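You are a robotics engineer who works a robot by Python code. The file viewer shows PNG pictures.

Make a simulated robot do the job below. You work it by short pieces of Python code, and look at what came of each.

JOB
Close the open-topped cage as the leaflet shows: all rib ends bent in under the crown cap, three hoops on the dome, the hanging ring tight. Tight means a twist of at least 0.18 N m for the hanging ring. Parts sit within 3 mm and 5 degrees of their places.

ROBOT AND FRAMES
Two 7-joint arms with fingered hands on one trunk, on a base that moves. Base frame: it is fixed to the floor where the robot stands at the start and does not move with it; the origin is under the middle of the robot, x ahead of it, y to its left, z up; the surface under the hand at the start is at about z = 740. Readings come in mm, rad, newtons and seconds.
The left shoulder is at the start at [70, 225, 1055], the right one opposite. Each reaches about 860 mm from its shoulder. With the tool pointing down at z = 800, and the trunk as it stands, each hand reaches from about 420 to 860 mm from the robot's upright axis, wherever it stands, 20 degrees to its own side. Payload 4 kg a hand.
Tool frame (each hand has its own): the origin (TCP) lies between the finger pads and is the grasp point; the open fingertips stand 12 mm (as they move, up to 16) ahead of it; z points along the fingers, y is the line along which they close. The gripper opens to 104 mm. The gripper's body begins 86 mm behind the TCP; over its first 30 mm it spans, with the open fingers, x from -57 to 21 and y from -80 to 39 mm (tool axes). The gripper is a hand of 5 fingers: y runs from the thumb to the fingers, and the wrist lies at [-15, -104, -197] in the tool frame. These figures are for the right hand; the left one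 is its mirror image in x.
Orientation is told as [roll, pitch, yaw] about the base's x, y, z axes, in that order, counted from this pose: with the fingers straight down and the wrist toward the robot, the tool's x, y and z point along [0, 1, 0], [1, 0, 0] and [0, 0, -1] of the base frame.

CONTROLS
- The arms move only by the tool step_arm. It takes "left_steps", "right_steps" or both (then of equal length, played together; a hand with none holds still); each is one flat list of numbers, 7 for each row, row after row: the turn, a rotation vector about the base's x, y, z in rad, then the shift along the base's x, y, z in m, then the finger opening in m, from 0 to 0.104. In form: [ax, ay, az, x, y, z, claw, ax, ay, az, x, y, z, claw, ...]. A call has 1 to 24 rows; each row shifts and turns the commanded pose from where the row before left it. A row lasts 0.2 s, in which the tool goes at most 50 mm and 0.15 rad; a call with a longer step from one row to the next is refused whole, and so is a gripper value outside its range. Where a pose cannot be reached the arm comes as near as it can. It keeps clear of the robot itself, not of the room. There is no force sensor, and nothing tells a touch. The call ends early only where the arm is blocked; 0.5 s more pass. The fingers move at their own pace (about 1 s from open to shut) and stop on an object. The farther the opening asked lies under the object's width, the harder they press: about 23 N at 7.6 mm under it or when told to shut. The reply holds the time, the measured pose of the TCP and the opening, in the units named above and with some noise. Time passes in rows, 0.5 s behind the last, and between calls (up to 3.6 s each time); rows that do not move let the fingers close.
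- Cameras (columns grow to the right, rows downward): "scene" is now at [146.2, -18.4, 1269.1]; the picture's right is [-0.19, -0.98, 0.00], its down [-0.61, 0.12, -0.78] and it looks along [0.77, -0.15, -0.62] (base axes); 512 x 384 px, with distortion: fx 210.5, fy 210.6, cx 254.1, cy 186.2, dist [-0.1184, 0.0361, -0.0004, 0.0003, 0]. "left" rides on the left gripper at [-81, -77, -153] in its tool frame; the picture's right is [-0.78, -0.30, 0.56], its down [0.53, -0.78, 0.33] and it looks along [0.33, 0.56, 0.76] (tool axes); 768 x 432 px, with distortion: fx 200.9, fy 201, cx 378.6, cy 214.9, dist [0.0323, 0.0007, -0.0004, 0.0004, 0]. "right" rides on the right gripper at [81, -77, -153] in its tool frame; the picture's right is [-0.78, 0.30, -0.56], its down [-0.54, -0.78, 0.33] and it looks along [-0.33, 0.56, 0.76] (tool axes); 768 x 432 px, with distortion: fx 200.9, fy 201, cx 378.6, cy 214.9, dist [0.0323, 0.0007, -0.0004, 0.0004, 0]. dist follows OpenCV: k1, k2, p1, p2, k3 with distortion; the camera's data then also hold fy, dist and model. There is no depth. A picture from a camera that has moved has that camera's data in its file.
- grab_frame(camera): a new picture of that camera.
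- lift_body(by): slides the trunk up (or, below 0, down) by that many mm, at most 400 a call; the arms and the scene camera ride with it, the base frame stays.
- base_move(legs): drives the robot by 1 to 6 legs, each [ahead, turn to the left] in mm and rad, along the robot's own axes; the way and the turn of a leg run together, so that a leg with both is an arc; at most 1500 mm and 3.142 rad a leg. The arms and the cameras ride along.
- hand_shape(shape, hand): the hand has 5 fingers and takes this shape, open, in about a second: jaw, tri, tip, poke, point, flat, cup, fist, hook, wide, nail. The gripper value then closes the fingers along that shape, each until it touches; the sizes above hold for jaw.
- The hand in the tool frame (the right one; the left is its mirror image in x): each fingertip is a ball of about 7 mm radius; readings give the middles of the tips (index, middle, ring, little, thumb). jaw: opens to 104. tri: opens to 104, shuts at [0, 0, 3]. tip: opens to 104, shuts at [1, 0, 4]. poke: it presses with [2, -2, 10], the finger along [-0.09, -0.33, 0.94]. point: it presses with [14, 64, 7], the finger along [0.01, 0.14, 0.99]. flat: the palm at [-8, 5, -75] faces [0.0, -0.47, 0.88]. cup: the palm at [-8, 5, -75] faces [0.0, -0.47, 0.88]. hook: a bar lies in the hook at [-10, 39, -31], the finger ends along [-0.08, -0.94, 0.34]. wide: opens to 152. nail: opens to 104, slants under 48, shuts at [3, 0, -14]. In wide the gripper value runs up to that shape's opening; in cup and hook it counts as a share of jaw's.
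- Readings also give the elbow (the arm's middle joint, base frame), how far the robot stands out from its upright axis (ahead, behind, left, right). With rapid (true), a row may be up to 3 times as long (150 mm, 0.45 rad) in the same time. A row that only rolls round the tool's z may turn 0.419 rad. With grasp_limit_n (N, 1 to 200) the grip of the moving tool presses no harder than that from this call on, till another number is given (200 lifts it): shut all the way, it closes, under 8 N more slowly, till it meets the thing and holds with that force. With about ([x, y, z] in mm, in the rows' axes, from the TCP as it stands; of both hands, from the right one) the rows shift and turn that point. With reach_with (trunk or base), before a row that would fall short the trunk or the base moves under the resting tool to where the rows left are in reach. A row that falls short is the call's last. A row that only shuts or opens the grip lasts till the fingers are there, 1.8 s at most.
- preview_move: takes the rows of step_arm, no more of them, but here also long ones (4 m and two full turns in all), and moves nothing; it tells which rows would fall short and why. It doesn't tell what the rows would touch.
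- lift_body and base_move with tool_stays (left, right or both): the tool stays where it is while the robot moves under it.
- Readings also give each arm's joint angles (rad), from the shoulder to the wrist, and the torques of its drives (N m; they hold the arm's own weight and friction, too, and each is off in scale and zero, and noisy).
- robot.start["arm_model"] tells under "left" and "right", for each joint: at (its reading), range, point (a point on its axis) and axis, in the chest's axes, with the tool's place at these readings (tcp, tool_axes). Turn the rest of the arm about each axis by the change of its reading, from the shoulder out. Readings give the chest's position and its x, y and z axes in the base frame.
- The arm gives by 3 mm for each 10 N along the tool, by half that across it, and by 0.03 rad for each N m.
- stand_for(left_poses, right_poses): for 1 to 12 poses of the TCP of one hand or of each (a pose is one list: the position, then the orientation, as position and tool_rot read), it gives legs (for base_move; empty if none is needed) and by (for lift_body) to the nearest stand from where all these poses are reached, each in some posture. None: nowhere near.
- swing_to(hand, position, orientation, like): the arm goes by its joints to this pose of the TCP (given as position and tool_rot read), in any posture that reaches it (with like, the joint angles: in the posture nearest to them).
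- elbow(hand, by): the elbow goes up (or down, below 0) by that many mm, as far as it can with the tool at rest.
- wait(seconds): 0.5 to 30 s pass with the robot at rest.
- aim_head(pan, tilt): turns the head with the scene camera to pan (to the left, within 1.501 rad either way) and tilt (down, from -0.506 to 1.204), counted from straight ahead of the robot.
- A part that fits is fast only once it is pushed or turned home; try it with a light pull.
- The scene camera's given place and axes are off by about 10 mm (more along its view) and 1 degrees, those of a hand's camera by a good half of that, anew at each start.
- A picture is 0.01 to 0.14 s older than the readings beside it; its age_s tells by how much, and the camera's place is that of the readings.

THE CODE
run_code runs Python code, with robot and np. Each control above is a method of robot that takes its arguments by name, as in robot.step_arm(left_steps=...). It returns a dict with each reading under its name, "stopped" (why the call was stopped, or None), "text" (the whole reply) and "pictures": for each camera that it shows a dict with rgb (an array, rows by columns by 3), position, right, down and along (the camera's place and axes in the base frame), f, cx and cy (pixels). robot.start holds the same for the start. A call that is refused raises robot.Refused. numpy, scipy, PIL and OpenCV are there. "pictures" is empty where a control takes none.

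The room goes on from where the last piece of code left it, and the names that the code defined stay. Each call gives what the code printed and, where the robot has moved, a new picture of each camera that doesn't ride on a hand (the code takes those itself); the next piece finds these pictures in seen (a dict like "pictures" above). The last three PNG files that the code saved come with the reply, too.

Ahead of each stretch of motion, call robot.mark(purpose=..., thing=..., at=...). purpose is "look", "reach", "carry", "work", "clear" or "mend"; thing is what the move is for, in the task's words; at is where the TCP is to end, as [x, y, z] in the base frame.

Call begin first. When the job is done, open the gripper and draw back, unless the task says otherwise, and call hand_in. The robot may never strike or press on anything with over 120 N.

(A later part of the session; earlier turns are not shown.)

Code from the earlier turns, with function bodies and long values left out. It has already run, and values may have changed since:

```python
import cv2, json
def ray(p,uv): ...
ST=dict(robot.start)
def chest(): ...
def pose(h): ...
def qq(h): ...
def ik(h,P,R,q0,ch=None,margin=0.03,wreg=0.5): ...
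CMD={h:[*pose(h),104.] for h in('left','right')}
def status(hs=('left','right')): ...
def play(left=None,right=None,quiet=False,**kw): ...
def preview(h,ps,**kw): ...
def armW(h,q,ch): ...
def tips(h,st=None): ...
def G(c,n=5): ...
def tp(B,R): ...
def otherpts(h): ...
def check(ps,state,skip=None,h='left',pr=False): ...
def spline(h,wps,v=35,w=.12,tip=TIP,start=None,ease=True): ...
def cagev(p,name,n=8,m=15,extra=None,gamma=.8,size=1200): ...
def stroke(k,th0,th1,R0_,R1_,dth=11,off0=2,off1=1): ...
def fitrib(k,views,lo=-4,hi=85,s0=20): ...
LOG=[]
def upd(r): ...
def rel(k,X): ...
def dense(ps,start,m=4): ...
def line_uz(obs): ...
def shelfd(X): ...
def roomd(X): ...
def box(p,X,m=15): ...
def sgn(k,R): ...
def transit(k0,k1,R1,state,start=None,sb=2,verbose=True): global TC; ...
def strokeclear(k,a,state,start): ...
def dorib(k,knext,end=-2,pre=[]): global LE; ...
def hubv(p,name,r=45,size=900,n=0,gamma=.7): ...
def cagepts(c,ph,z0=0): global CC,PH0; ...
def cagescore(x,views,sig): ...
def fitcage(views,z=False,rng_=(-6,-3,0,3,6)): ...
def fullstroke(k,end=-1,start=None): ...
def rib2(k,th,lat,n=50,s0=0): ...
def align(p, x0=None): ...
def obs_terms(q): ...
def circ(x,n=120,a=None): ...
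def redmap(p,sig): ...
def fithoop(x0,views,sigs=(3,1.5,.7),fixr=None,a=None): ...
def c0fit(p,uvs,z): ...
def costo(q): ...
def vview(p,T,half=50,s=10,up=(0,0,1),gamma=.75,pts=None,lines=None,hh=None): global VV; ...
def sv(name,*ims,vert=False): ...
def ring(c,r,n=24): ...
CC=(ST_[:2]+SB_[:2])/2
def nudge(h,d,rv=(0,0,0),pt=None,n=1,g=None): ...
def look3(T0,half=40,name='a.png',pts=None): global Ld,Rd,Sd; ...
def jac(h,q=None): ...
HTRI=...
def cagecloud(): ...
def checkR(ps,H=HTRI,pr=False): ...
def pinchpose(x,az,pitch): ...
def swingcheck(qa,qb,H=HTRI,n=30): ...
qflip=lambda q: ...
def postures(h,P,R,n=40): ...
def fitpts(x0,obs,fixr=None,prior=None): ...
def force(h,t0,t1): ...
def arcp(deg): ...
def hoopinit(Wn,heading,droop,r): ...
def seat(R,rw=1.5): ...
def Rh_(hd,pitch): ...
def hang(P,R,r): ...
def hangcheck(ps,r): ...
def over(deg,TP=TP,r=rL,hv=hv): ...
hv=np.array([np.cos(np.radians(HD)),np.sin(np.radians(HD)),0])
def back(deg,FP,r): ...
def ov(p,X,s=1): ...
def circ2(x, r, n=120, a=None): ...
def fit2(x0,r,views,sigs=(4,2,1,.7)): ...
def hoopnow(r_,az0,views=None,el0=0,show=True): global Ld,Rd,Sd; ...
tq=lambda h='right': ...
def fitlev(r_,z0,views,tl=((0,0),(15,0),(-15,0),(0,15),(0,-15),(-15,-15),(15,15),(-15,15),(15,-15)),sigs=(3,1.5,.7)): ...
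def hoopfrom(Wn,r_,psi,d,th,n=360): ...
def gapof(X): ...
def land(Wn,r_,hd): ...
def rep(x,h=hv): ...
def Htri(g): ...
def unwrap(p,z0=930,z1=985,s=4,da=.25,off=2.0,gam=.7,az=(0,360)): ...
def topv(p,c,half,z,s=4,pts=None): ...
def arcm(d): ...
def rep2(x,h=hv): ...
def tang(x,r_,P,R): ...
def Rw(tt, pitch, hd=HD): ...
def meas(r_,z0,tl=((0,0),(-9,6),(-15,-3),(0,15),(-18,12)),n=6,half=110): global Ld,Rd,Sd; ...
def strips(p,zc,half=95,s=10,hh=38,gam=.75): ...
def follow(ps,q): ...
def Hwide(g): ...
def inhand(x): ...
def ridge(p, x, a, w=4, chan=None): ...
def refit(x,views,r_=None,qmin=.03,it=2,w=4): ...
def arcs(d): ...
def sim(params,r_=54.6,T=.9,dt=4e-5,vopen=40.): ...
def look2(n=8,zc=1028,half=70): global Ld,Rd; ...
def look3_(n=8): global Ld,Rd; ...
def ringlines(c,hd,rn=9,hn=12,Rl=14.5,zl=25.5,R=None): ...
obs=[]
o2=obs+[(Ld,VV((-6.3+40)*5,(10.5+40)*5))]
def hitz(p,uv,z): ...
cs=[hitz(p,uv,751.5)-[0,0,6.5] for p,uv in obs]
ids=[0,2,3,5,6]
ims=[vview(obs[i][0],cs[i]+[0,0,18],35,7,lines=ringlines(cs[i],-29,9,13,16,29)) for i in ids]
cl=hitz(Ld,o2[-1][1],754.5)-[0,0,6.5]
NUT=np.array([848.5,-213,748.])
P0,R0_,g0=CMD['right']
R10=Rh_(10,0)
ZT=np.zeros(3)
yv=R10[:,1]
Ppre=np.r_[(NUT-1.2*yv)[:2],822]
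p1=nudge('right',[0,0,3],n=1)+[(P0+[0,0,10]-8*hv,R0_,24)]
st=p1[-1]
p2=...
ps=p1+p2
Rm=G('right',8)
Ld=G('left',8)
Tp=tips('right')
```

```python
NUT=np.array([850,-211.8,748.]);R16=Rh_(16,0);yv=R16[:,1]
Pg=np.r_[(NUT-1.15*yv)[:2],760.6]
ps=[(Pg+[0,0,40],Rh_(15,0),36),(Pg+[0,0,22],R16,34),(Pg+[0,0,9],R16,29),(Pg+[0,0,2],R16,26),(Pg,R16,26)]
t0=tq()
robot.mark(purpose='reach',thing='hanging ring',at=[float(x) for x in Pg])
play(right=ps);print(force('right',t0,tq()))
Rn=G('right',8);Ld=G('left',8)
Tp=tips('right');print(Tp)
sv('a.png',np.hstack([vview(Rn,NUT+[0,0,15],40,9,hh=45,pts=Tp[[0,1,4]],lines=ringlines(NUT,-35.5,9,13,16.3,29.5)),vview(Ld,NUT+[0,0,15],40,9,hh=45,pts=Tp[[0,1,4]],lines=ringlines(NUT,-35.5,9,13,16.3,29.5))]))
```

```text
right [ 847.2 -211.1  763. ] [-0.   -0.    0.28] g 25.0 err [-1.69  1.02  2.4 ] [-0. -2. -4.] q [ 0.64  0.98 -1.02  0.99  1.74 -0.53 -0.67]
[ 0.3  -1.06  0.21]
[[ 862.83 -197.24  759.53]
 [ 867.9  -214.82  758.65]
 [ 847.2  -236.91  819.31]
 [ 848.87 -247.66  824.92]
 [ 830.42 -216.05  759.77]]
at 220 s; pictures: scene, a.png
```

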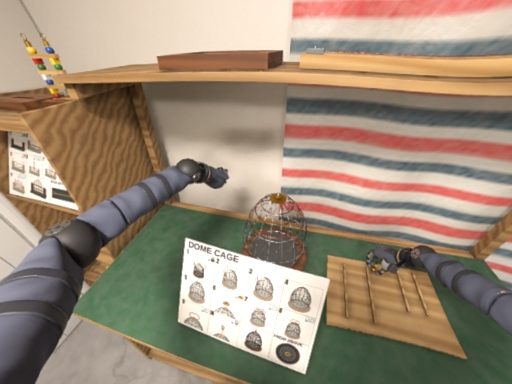

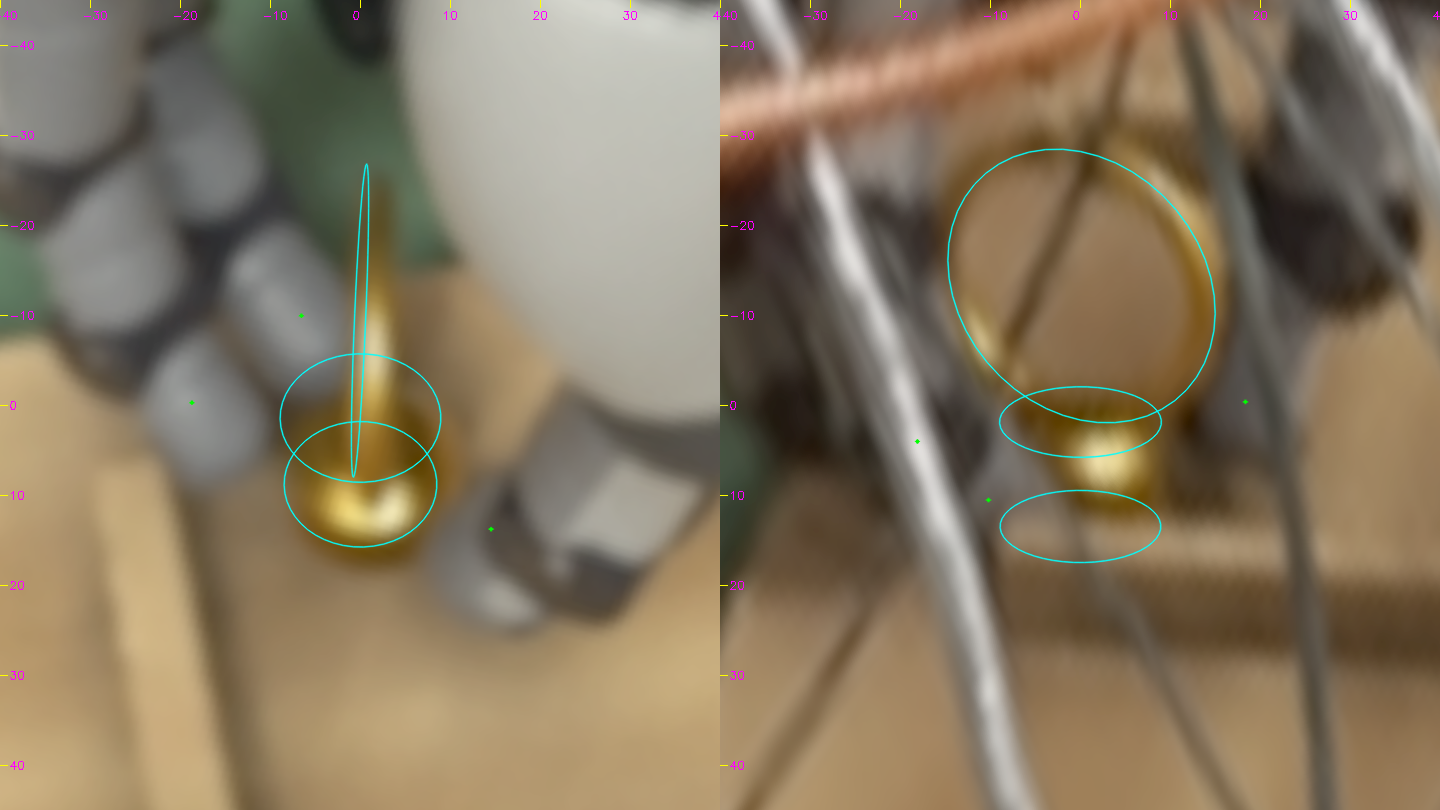

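```python
print(np.array(ST['right_fingertips']));print(tq())
for i in range(4):
    r=robot.grab_frame(camera='right');print([ (k,r[k]) for k in r if k in('time','right_position','right_tool_rot','right_grip_width','right_fingertips','right_joint torques')])
```

```text
[[  9.1  18.8   3.5]
 [ -9.2  18.9   4.4]
 [-24.9  -6.9 -56.3]
 [-35.7  -8.2 -61.9]
 [ -0.2 -17.5   3.2]]
[10.85  8.84  5.23  2.2   0.21  0.64  0.  ]
[]
[]
[]
[]
at 220 s; pictures: none, as the robot has not moved
```

```python
for i in range(2):
    upd(robot.wait(seconds=.5));status(['right']);print(np.array(ST['right_fingertips'])[[0,1,4]].ravel(),tq(),force('right',t0,tq()),ST['chest position'])
for l in LOG[-12:]: print(l['time'],l['right_grip_width'],np.array(l['right_fingertips'])[[0,1,4]].ravel())
```

```text
right [ 847.2 -211.   763. ] [-0.    0.    0.28] g 24.9 err [-1.69  1.12  2.4 ] [-1. -0. -4.] q [ 0.64  0.98 -1.02  0.99  1.74 -0.53 -0.67]
[  8.9  19.4   4.2  -8.6  20.2   4.8  -0.1 -21.1   2.5] [11.27 10.1   5.99  1.75  0.33  0.6  -0.04] [ 1.33 -0.04 -1.95] [291.5, 281.5, 1254.7]
right [ 847.3 -211.1  763.1] [-0.    0.    0.28] g 25.0 err [-1.59  1.02  2.5 ] [-1. -0. -4.] q [ 0.64  0.98 -1.02  0.99  1.74 -0.53 -0.67]
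[  8.9  19.4   4.2  -8.6  20.2   4.8  -0.1 -21.1   2.5] [10.81  9.78  5.79  2.07  0.32  0.56 -0.06] [ 1.91 -0.66 -1.8 ] [291.5, 281.5, 1254.7]
204.5 0.0 [  7.8   3.2   3.7 -10.3   2.2   2.6   0.   -1.9   2.1]
206.0 0.0 [  7.8   3.2   3.7 -10.3   2.2   2.6   0.   -1.9   2.1]
208.5 26.7 [  8.   18.6   4.3  -8.2  18.6   4.4   0.  -22.5   2.4]
210.3 24.1 [  8.   18.6   4.3  -8.2  18.6   4.4   0.4 -20.2   3.2]
211.4 24.1 [  8.   18.6   4.3  -8.2  18.6   4.4   0.4 -20.2   3.2]
212.1 24.1 [  8.   18.6   4.3  -8.2  18.6   4.4   0.4 -20.2   3.2]
214.2 24.1 [  8.   18.6   4.3  -8.2  18.6   4.4   0.4 -20.2   3.2]
214.9 24.1 [  8.   18.6   4.3  -8.2  18.6   4.4   0.4 -20.2   3.2]
218.3 39.1 [  9.3  27.3   4.2  -8.4  27.7   4.1   0.4 -27.6   2.4]
219.8 25.0 [  9.1  18.8   3.5  -9.2  18.9   4.4  -0.2 -17.5   3.2]
220.3 24.9 [  8.9  19.4   4.2  -8.6  20.2   4.8  -0.1 -21.1   2.5]
220.8 25.0 [  8.9  19.4   4.2  -8.6  20.2   4.8  -0.1 -21.1   2.5]
at 221 s; pictures: scene
```

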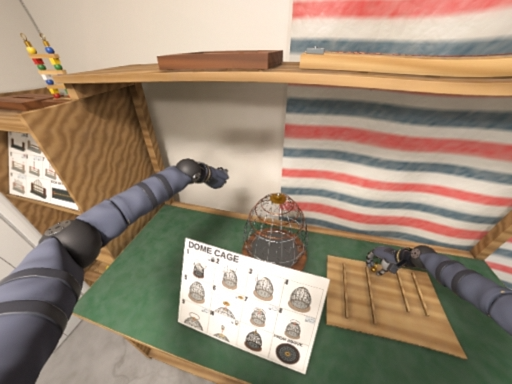

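```python
t0=tq()
play(right=nudge('right',[1.8,-.4,-3.2],n=1));print(force('right',t0,tq()));t1=tq()
play(right=nudge('right',[0,0,0],g=0),grasp_limit_n=6);print(force('right',t1,tq()),np.array(ST['right_fingertips'])[[0,1,4]].ravel())
Rn=G('right',8);Ld=G('left',8)
Tp=tips('right');print(Tp)
sv('a.png',np.hstack([vview(Rn,NUT+[0,0,15],40,9,hh=45,pts=Tp[[0,1,4]],lines=ringlines(NUT,-35.5,9,13,16.3,29.5)),vview(Ld,NUT+[0,0,15],40,9,hh=45,pts=Tp[[0,1,4]],lines=ringlines(NUT,-35.5,9,13,16.3,29.5))]))
```

```text
right [ 848.4 -210.6  760.1] [ 0.   -0.    0.27] g 25.1 err [-2.29  1.92  2.7 ] [ 1. -2. -5.] q [ 0.65  0.97 -1.01  0.97  1.75 -0.53 -0.69]
[-4.52  0.62  5.37]
right [ 850.3 -212.3  760.9] [-0.   -0.    0.27] g 8.7 err [-0.39  0.22  3.5 ] [-1. -4. -5.] q [ 0.65  0.97 -1.01  0.97  1.74 -0.53 -0.69]
[ 4.9  -0.61 -2.74] [  8.9  12.1   5.4  -9.4  11.4   5.3  -0.4 -16.6   4.7]
[[ 859.56 -200.46  755.53]
 [ 863.84 -218.27  755.66]
 [ 850.22 -237.97  815.62]
 [ 851.79 -248.83  822.84]
 [ 834.45 -217.18  756.13]]
at 222 s; pictures: scene, a.png
```

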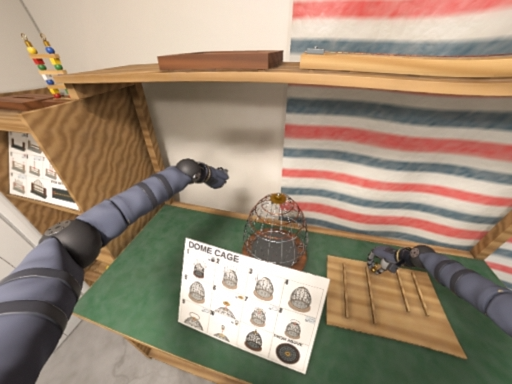

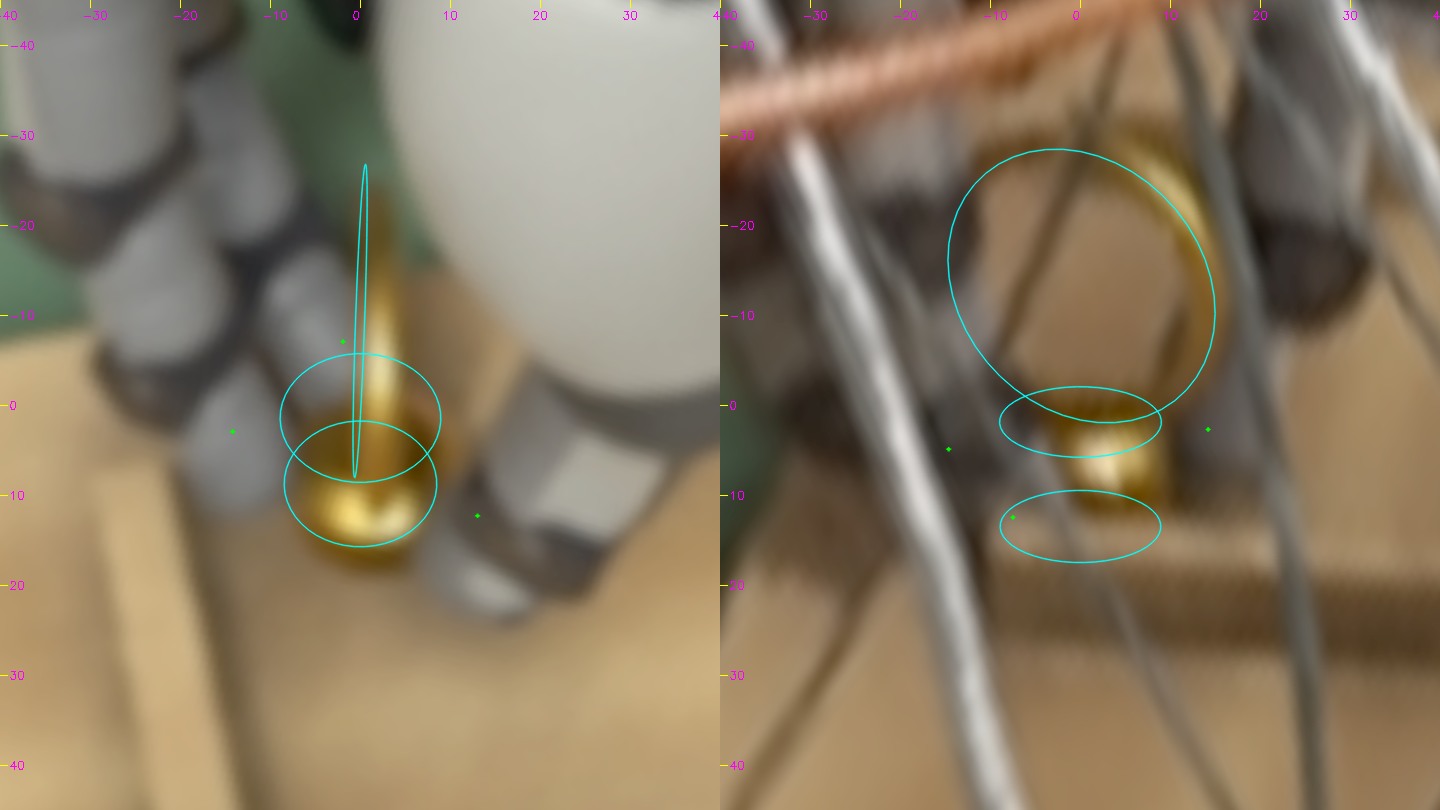

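```python
P0,R0_,g0=CMD['right']
HS=88
Ptop=np.r_[CC,1098.]
pl=[(P0+[0,0,5],R0_,0),(P0+[0,0,16],R0_,0)]
pc=spline('right',[(P0+[0,3,70],Rh_(20,0),0),(np.array([875,-120,970.]),Rh_(45,0),0),(np.array([925,30,1095.]),Rh_(70,0),0),(np.array([964,150,1112.]),Rh_(85,0),0),(Ptop,Rh_(HS,0),0)],v=42,w=.13,tip=ZT,start=pl[-1])
ps=pl+pc
checkR(ps,Htri(10),pr=True)
print(preview('right',ps))
q=qq('right')
for P,R,g in ps: q,e=ik('right',P,R,q)
for hd in range(100,-111,-10):
    q,e=ik('right',np.r_[CC,1078.],Rh_(hd,0),q);Xa,ra=armW('right',q,chest());X=np.r_[CC,1078.]+HTRI[:,:3]@Rh_(hd,0).T;Xo,ro=otherpts('right')
    print(hd,round(e,1),q,'room',(roomd(Xa[-4:])-ra[-4:]).min().round(),(roomd(X)-HTRI[:,3]).min().round(),'other',(np.linalg.norm(X[:,None]-Xo,axis=2)-HTRI[:,3:]-ro).min().round())
```

```text
[[219.6   5.   19.4   4.  200.5 538.9   0.    0.7   1.   -1.    1.    1.7  -0.5  -0.7]
 [221.1   5.   30.4   4.  210.4 536.2   0.    0.7   1.   -1.    1.    1.7  -0.5  -0.6]
 [228.3   5.   72.5   4.  247.4 532.    0.    0.7   1.1  -1.    1.1   1.7  -0.6  -0.6]
 [235.3   5.  110.9   4.  279.6 529.9   0.    0.8   1.1  -1.    1.2   1.7  -0.7  -0.7]
 [221.9   5.  141.7  12.  255.2 501.3   0.    0.8   1.1  -1.    1.2   1.7  -0.8  -0.7]
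 [200.7   5.  142.3  12.  229.6 467.7   0.    0.9   1.1  -1.    1.3   1.7  -0.9  -0.7]
 [179.7   5.  143.3  12.  203.7 434.6   0.    1.    1.1  -1.    1.3   1.7  -1.   -0.7]
 [162.3   5.  144.4  12.  179.5 405.3   0.    1.    1.   -1.    1.3   1.7  -1.1  -0.8]
 [147.4   5.  143.4  26.  154.1 375.1   0.    1.1   1.   -1.    1.3   1.7  -1.2  -0.8]
 [134.5   5.  113.3  26.  129.4 343.8   0.    1.2   0.9  -1.    1.3   1.7  -1.3  -0.8]
 [121.9   3.   88.1  26.  108.2 311.1   0.    1.3   0.8  -1.    1.2   1.7  -1.4  -0.8]
 [105.8   0.   71.1  26.   93.4 276.6   0.    1.3   0.7  -1.    1.1   1.7  -1.4  -0.8]
 [ 85.8   0.   62.2  26.   84.9 239.6   0.    1.4   0.6  -1.    1.1   1.7  -1.5  -0.9]
 [ 61.5   4.   55.4  26.   77.3 199.7   0.    1.4   0.5  -1.    0.9   1.7  -1.5  -1. ]
 [ 36.3   1.   51.7  26.   71.5 161.1   0.    1.5   0.3  -1.1   0.8   1.7  -1.5  -1.1]
 [ 25.3   1.   57.3  26.   73.9 134.9   0.    1.5   0.2  -1.1   0.6   1.7  -1.5  -1.2]
 [ 18.9   2.   65.5  26.   79.9 122.4   0.    1.5   0.2  -1.1   0.5   1.7  -1.5  -1.2]]
cage 18.9 (row 16) room 19 (row 0 part 4) arm 72 other 122 ikerr 0.0 q6 1.55 n=17 end q [ 1.51  0.19 -1.07  0.55  1.73 -1.54 -1.21]
every row is in reach
right fingertips at the last pose, as now bent (base frame): [[962.0, 185.0, 1093.0], [980.0, 186.0, 1093.0], [996.0, 166.0, 1153.0], [1007.0, 165.0, 1160.0], [970.0, 157.0, 1094.0]]
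100 4.3 [ 1.57  0.01 -1.08  0.13  1.73 -1.66 -1.61] room 89.0 85.0 other 119.0
90 7.6 [ 1.59 -0.01 -1.11  0.06  1.76 -1.6  -1.5 ] room 89.0 85.0 other 117.0
80 19.8 [ 1.59 -0.01 -1.18  0.06  1.81 -1.54 -1.35] room 88.0 85.0 other 116.0
70 31.9 [ 1.6  -0.01 -1.29  0.06  1.9  -1.49 -1.2 ] room 87.0 85.0 other 117.0
60 43.6 [ 1.61 -0.02 -1.45  0.06  2.01 -1.43 -1.04] room 85.0 85.0 other 119.0
50 54.5 [ 1.62 -0.03 -1.65  0.06  2.13 -1.38 -0.87] room 82.0 85.0 other 118.0
40 64.2 [ 1.63 -0.05 -1.87  0.06  2.27 -1.33 -0.68] room 78.0 85.0 other 119.0
30 72.3 [ 1.65 -0.08 -2.11  0.06  2.4  -1.29 -0.47] room 74.0 85.0 other 121.0
20 78.2 [ 1.66 -0.12 -2.37  0.06  2.54 -1.27 -0.25] room 71.0 85.0 other 124.0
10 81.7 [ 1.67 -0.16 -2.54  0.06  2.57 -1.27 -0.02] room 69.0 85.0 other 125.0
0 82.3 [ 1.67 -0.2  -2.54  0.06  2.42 -1.29  0.22] room 68.0 85.0 other 108.0
-10 80.1 [ 1.67 -0.24 -2.54  0.06  2.29 -1.33  0.46] room 70.0 85.0 other 94.0
-20 75.3 [ 1.66 -0.27 -2.54  0.06  2.17 -1.38  0.69] room 73.0 85.0 other 83.0
-30 68.1 [ 1.66 -0.3  -2.54  0.06  2.08 -1.43  0.89] room 78.0 86.0 other 77.0
-40 59.1 [ 1.65 -0.33 -2.54  0.06  2.   -1.5   1.08] room 82.0 85.0 other 77.0
-50 48.7 [ 1.64 -0.34 -2.54  0.06  1.95 -1.56  1.26] room 86.0 85.0 other 80.0
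-60 37.3 [ 1.64 -0.35 -2.54  0.06  1.93 -1.62  1.42] room 89.0 85.0 other 85.0
-70 25.4 [ 1.63 -0.36 -2.54  0.06  1.92 -1.68  1.57] room 91.0 85.0 other 86.0
-80 13.1 [ 1.63 -0.36 -2.54  0.06  1.92 -1.74  1.72] room 92.0 85.0 other 79.0
-90 1.0 [ 1.63 -0.36 -2.53  0.06  1.94 -1.8   1.87] room 92.0 85.0 other 77.0
-100 10.7 [ 1.66 -0.33 -2.49  0.12  1.95 -1.84  2.05] room 89.0 85.0 other 79.0
-110 21.9 [ 1.66 -0.32 -2.46  0.12  1.98 -1.89  2.2 ] room 87.0 85.0 other 85.0
at 222 s; pictures: scene
```

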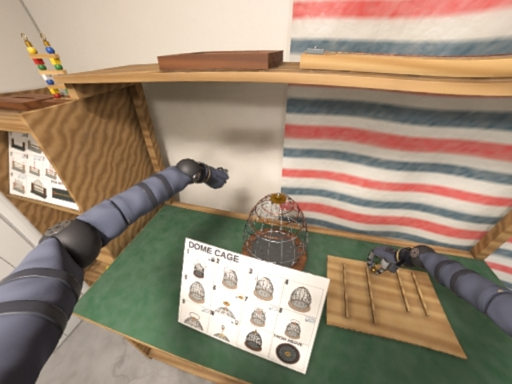

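```python
q=qq('right')
for P,R,g in ps: q,e=ik('right',P,R,q)
qend=q.copy()
for hd in range(85,-126,-10):
    q,e=ik('right',np.r_[CC,1078.],Rh_(hd,0),q);Xa,ra=armW('right',q,chest());X=np.r_[CC,1078.]+HTRI[:,:3]@Rh_(hd,0).T;Xo,ro=otherpts('right')
    print(hd,round(e,1),q,'room',(roomd(Xa[-4:])-ra[-4:]).min().round(),(roomd(X)-HTRI[:,3]).min().round(),'other',(np.linalg.norm(X[:,None]-Xo,axis=2)-HTRI[:,3:]-ro).min().round(),(np.linalg.norm(Xa[:,None]-Xo,axis=2)-ra[:,None]-ro).min().round())
```

```text
85 0.0 [ 1.46  0.23 -1.07  0.64  1.71 -1.48 -1.14] room 99.0 85.0 other 117.0 83.0
75 0.0 [ 1.42  0.32 -1.08  0.83  1.66 -1.37 -0.89] room 102.0 85.0 other 116.0 86.0
65 0.0 [ 1.4   0.38 -1.1   0.98  1.59 -1.28 -0.65] room 103.0 85.0 other 118.0 90.0
55 0.0 [ 1.39  0.42 -1.13  1.09  1.49 -1.21 -0.4 ] room 104.0 85.0 other 118.0 89.0
45 0.0 [ 1.38  0.45 -1.16  1.19  1.37 -1.17 -0.14] room 104.0 85.0 other 118.0 92.0
35 0.0 [ 1.39  0.47 -1.18  1.27  1.25 -1.17  0.11] room 104.0 85.0 other 120.0 97.0
25 0.0 [ 1.39  0.47 -1.2   1.32  1.12 -1.19  0.36] room 104.0 85.0 other 122.0 104.0
15 0.0 [ 1.4   0.46 -1.22  1.36  1.01 -1.25  0.59] room 104.0 85.0 other 125.0 112.0
5 0.0 [ 1.41  0.43 -1.24  1.37  0.91 -1.33  0.79] room 105.0 85.0 other 116.0 113.0
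-5 0.0 [ 1.41  0.4  -1.26  1.37  0.84 -1.42  0.98] room 105.0 85.0 other 100.0 97.0
-15 0.0 [ 1.42  0.35 -1.27  1.34  0.78 -1.52  1.14] room 105.0 85.0 other 88.0 85.0
-25 0.0 [ 1.43  0.3  -1.28  1.3   0.74 -1.62  1.29] room 105.0 86.0 other 80.0 77.0
-35 0.0 [ 1.44  0.24 -1.28  1.23  0.71 -1.71  1.43] room 104.0 85.0 other 76.0 73.0
-45 0.0 [ 1.45  0.18 -1.28  1.14  0.69 -1.79  1.55] room 103.0 85.0 other 79.0 75.0
-55 0.0 [ 1.46  0.11 -1.28  1.03  0.67 -1.87  1.66] room 102.0 85.0 other 82.0 79.0
-65 0.0 [ 1.47  0.04 -1.27  0.9   0.66 -1.92  1.77] room 100.0 85.0 other 87.0 84.0
-75 0.0 [ 1.49 -0.04 -1.26  0.73  0.66 -1.96  1.86] room 98.0 85.0 other 82.0 79.0
-85 0.0 [ 1.52 -0.15 -1.25  0.49  0.65 -1.96  1.93] room 94.0 85.0 other 77.0 74.0
-95 4.8 [ 1.59 -0.31 -1.27  0.13  0.69 -1.89  1.96] room 89.0 85.0 other 77.0 75.0
-105 16.4 [ 1.59 -0.3  -1.31  0.12  0.78 -1.94  2.11] room 88.0 85.0 other 81.0 81.0
-115 27.2 [ 1.61 -0.29 -1.51  0.12  1.05 -1.97  2.28] room 86.0 85.0 other 90.0 89.0
-125 37.0 [ 1.64 -0.28 -1.94  0.12  1.56 -1.98  2.45] room 84.0 77.0 other 100.0 99.0
at 222 s; pictures: none, as the robot has not moved
```

```python
HS=85
Ptop=np.r_[CC,1097.]
pc=spline('right',[(P0+[0,3,70],Rh_(20,0),0),(np.array([875,-120,970.]),Rh_(44,0),0),(np.array([925,30,1095.]),Rh_(68,0),0),(np.array([964,150,1112.]),Rh_(82,0),0),(Ptop,Rh_(HS,0),0)],v=42,w=.13,tip=ZT,start=pl[-1])
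robot.mark(purpose='carry',thing='hanging ring',at=[float(x) for x in Ptop])
play(right=pl+pc,grasp_limit_n=9);print(np.array(ST['right_fingertips'])[[0,1,4]].ravel())
Ro=G('right',8);Ld=G('left',8)
P,R=pose('right');Tp=tips('right');nb=P+R@np.array([-.25,0,12.9])
sv('a.png',np.hstack([vview(Ro,nb+[0,0,3],40,9,hh=50,pts=Tp[[0,1,4]],lines=ringlines(nb,-35.5-16+HS,9,13,16.3,29.5)),vview(Ld,nb+[0,0,3],40,9,hh=50,pts=Tp[[0,1,4]],lines=ringlines(nb,-35.5-16+HS,9,13,16.3,29.5))]))
```

```text
right [ 971.3  172.2 1096.9] [-0.01  0.    1.48] g 10.2 err [ 0.06 -1.14 -0.1 ] [-2. -5. -5.] q [ 1.48  0.23 -1.04  0.63  1.68 -1.51 -1.12]
[  8.5  10.7   4.1  -9.   11.5   4.    0.1 -14.8   2.6]
at 226 s; pictures: scene, a.png
```

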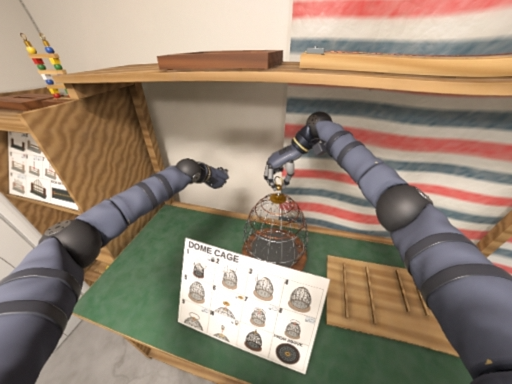

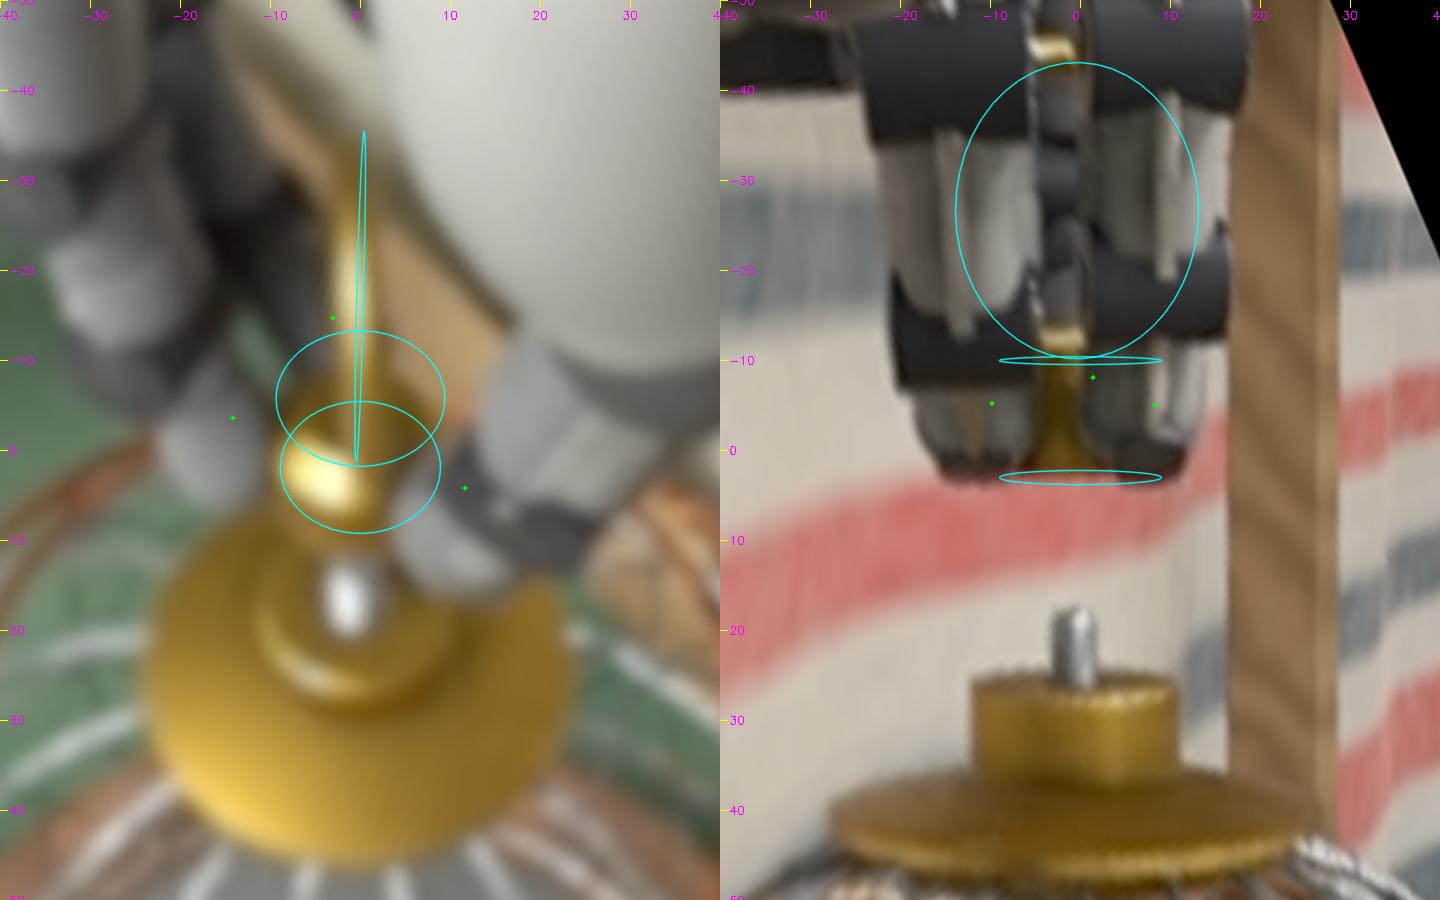

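```python
Ld=G('left',14);Ro=G('right',14);S=G('scene',12)
sv('a.png',np.hstack([vview(Ld,nb+[0,0,10],22,18,hh=42,gamma=.55),vview(Ro,nb+[0,0,3],22,18,hh=42,gamma=.8)]))
sv('b.png',vview(S,nb+[0,0,10],50,8,hh=60,gamma=.8,lines=ringlines(nb,-35.5-16+HS,9,13,16.3,29.5)))
print(Ro['position'],Ld['position'],S['position'],nb)
```

```text
[ 876.49  104.75 1253.96] [ 978.29  503.46 1112.95] [ 421.97  283.88 1484.49] [ 971.61  172.15 1084.  ]
at 226 s; pictures: a.png, b.png
```

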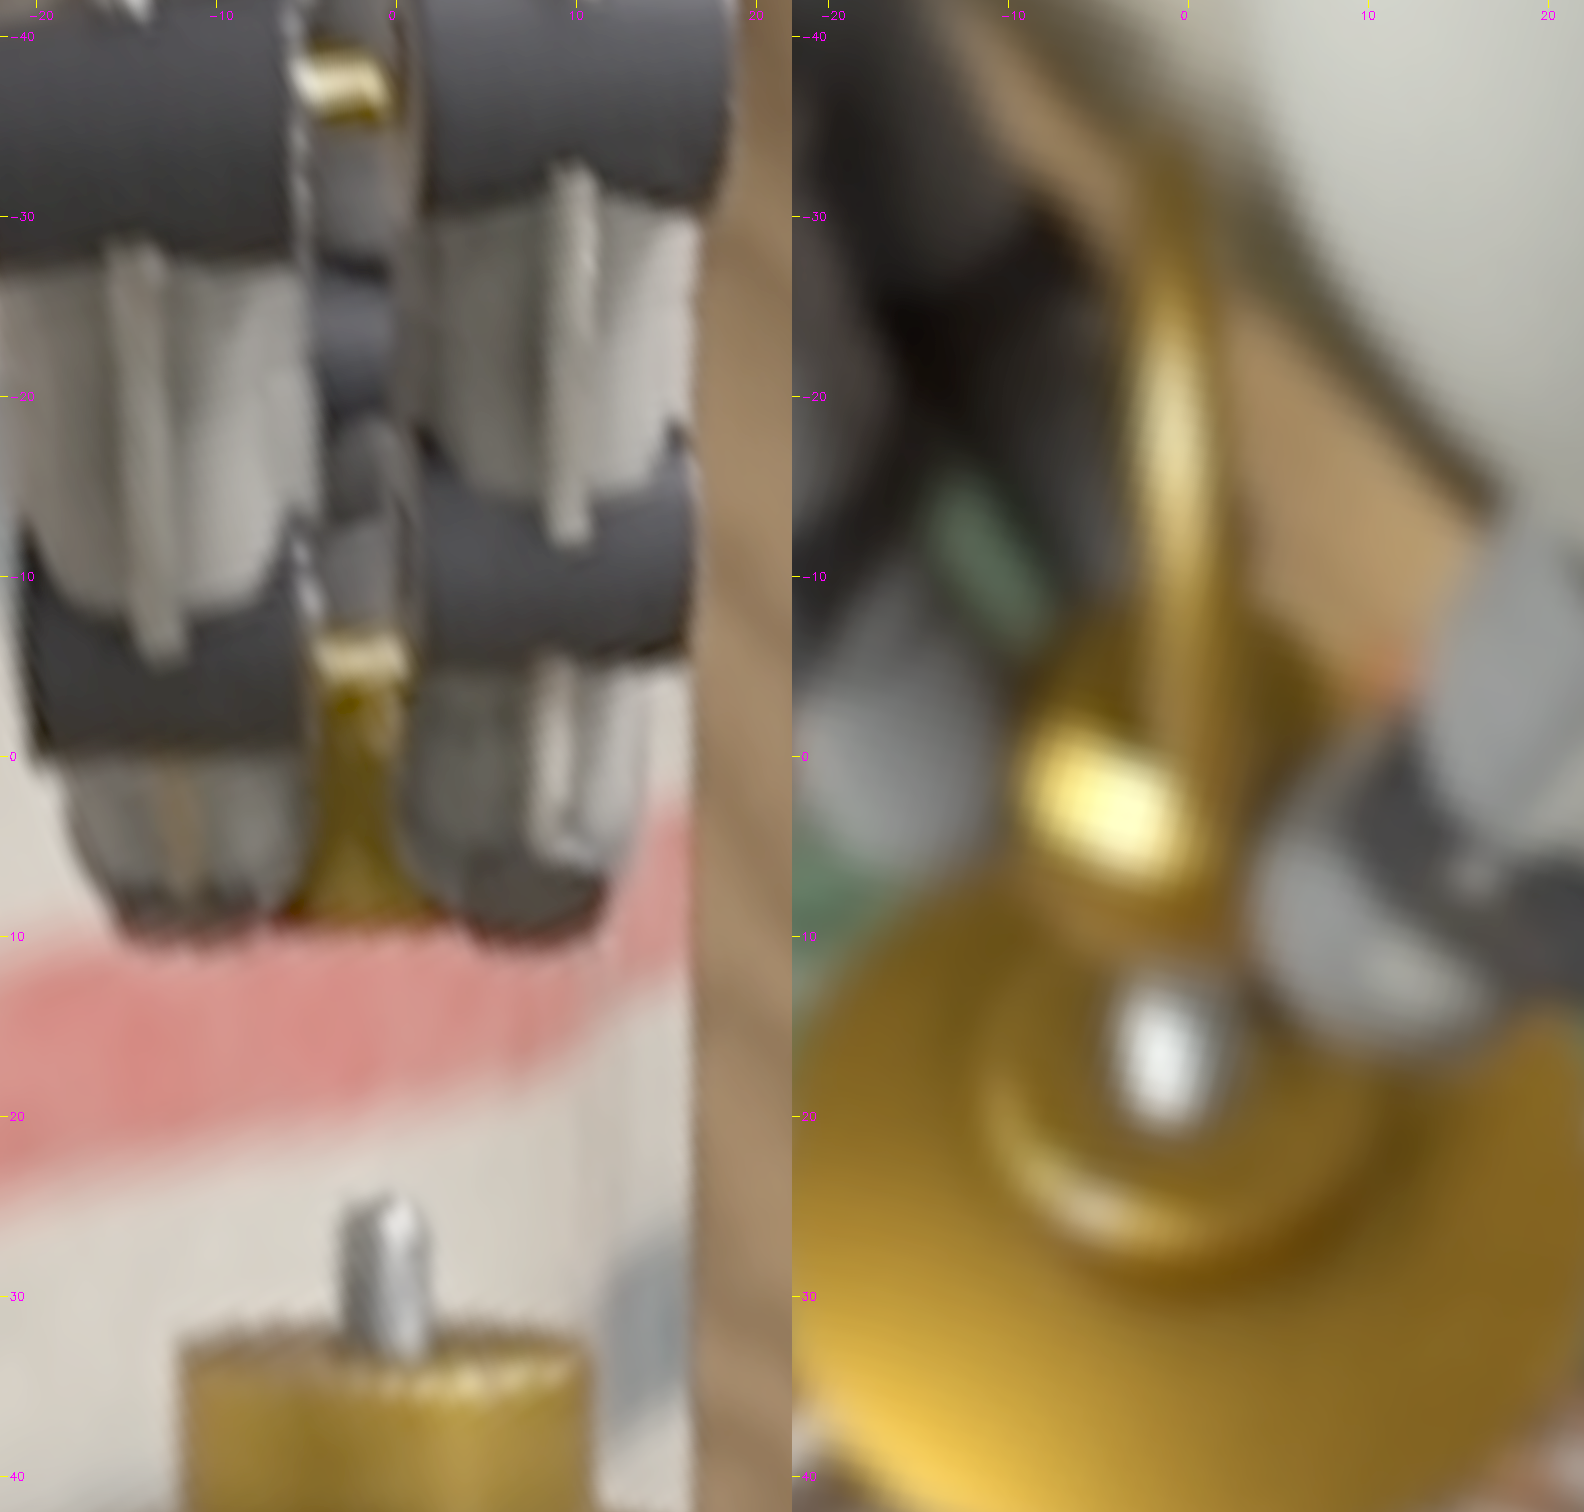

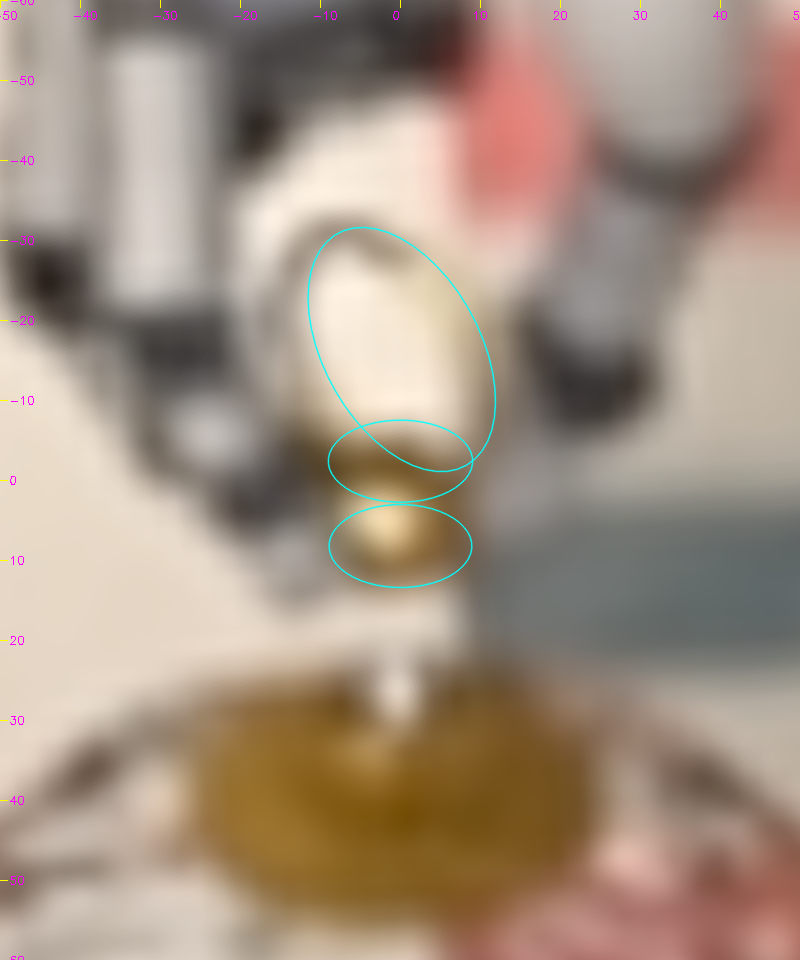

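```python
def toolview(p,P,R,T,half,s,hh,gamma=.7,lines=None):
    q=dict(p);return vview(p,P+R@T,half,s,up=-R[:,2],hh=hh,gamma=gamma,lines=lines)
Rn_=dict(Ro);Rn_['rgb']=Rn['rgb']
a=vview(Rn_,nb+[0,0,12],22,18,hh=36,gamma=.8);b=vview(Ro,nb+[0,0,12],22,18,hh=36,gamma=.8)
sv('a.png',np.hstack([a,b]))
def yel(im):
    f=im.astype(float);return np.clip(((f[...,0]+f[...,1])/2-f[...,2])/(f.sum(2)/3+15)*200,0,255).astype(np.uint8)
sv('b.png',cv2.applyColorMap(np.hstack([yel(a),yel(b)]),cv2.COLORMAP_JET)[...,::-1].copy())
```

```text
at 226 s; pictures: a.png, b.png
```

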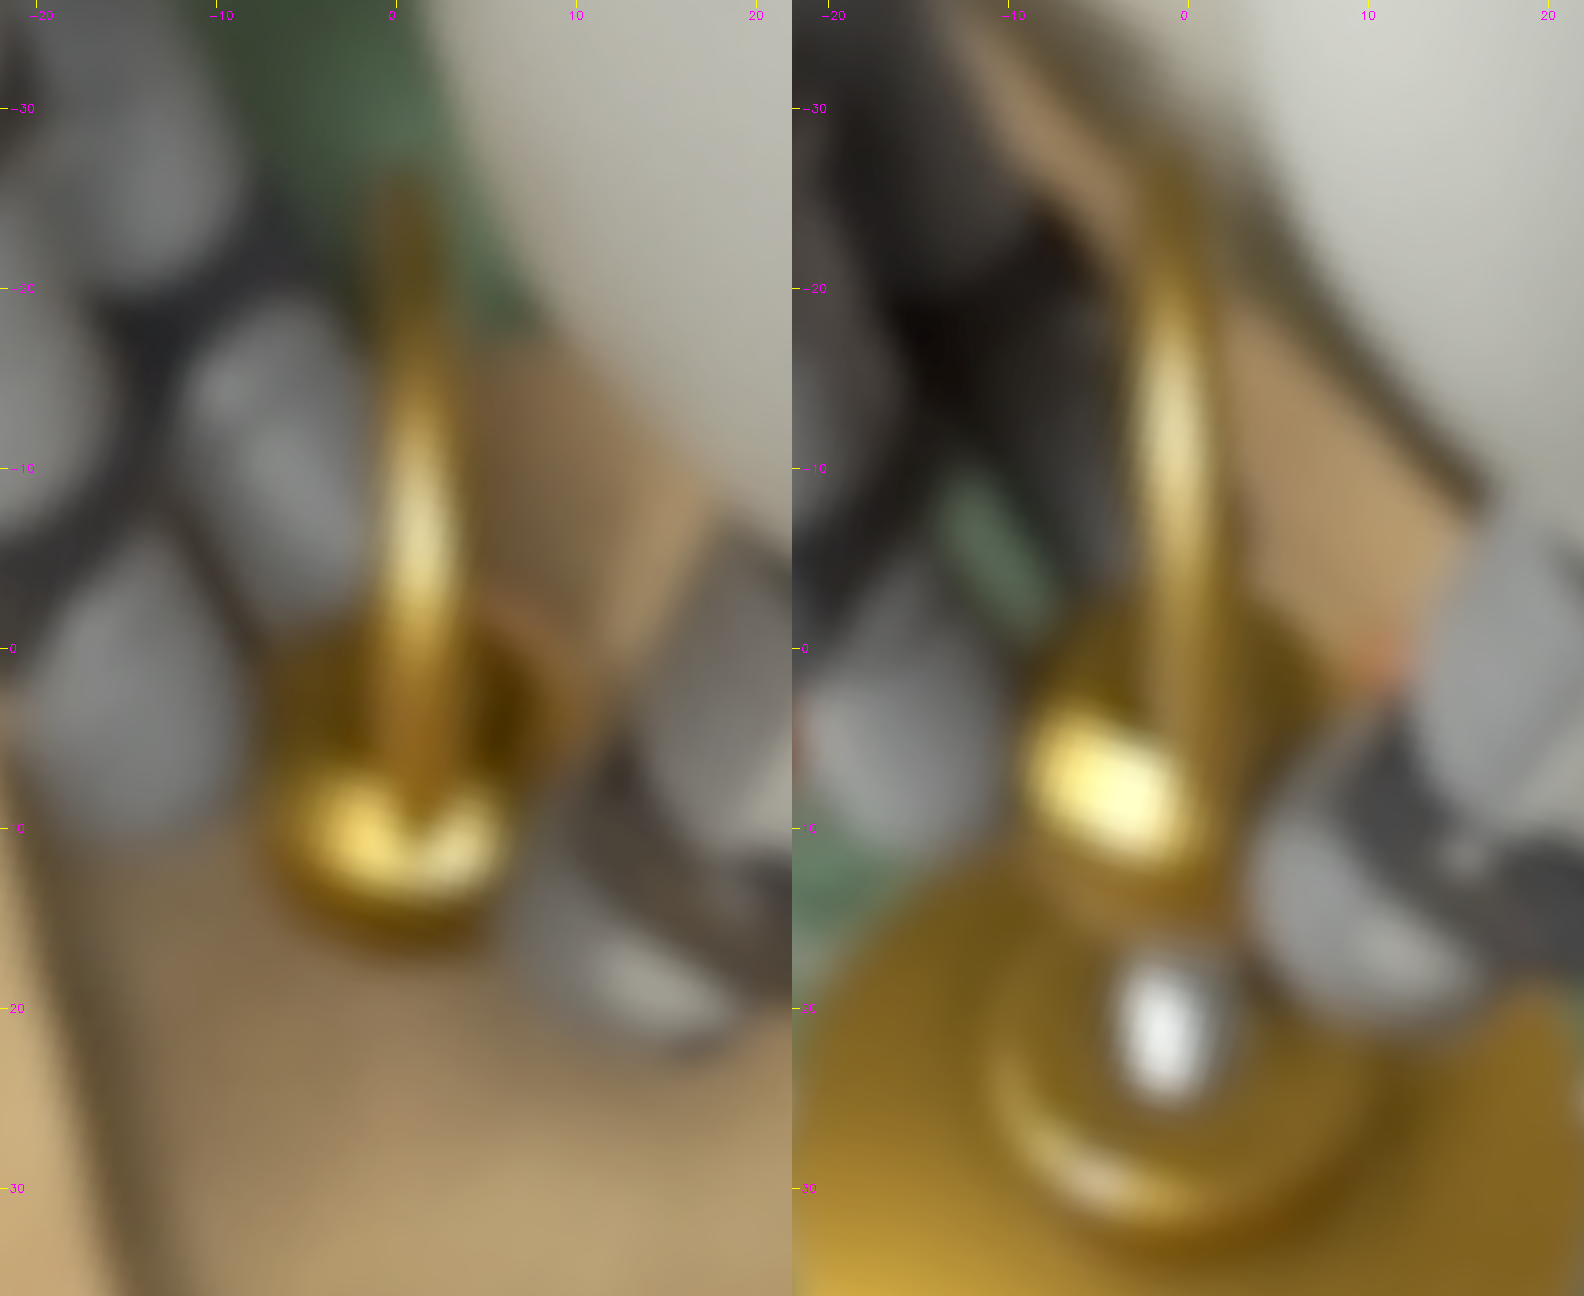

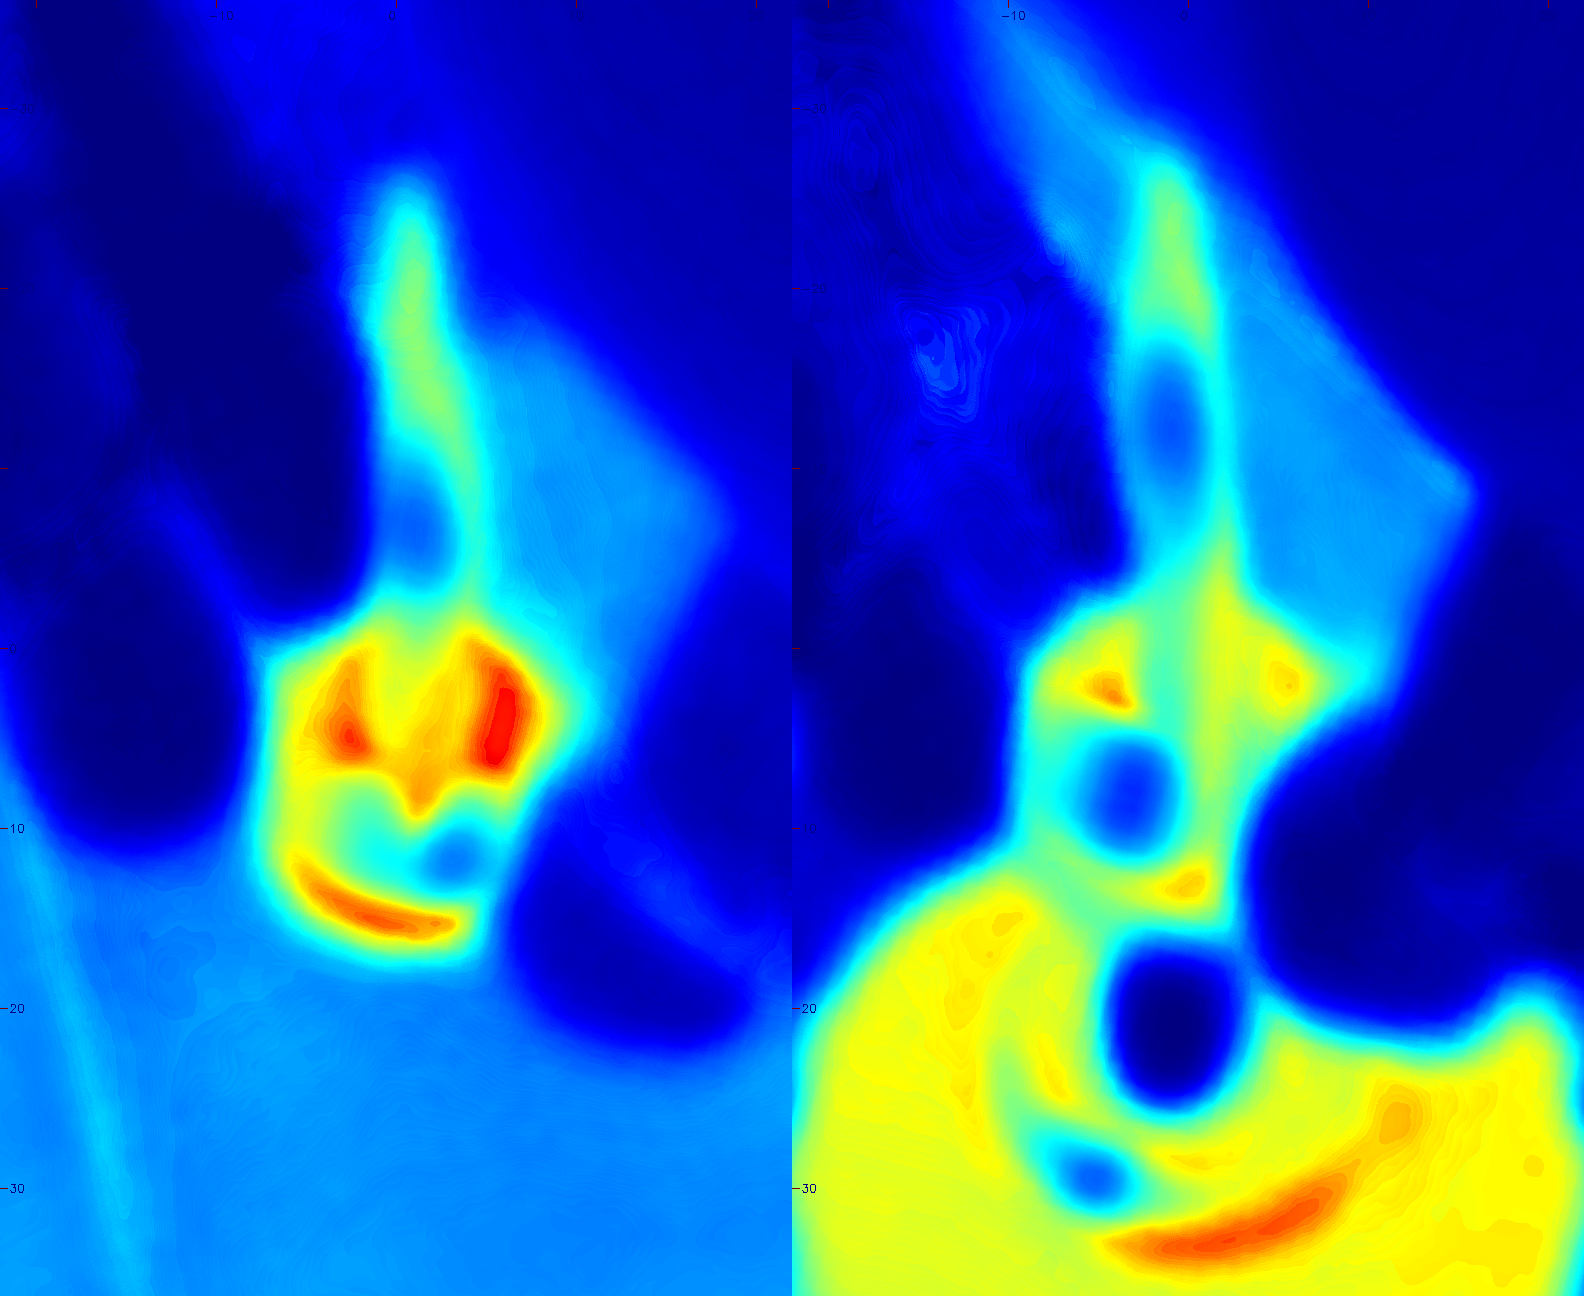

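```python
play(right=nudge('right',[-1.4,-1.0,-10],n=1)+nudge('right',[-1.4,-1.0,-14],n=1))
def ringlook(n=10):
    global Ld,Ro,S
    Ld=G('left',n);Ro=G('right',n);S=G('scene',n)
    T=np.r_[CC,1075.]
    sv('a.png',np.hstack([vview(Ld,T,30,11,hh=42,gamma=.6),vview(Ro,T,30,11,hh=42,gamma=.8),vview(S,T,30,11,hh=42,gamma=.8)]))
ringlook();t0=tq();print(t0)
```

```text
right [ 970.4  171.7 1083.2] [-0.01  0.    1.48] g 10.2 err [ 0.56 -0.64  0.2 ] [-3. -6. -7.] q [ 1.45  0.24 -1.04  0.67  1.67 -1.49 -1.12]
[19.39 -0.6   4.66  3.01  0.73  0.35  0.  ]
at 227 s; pictures: scene, a.png
```

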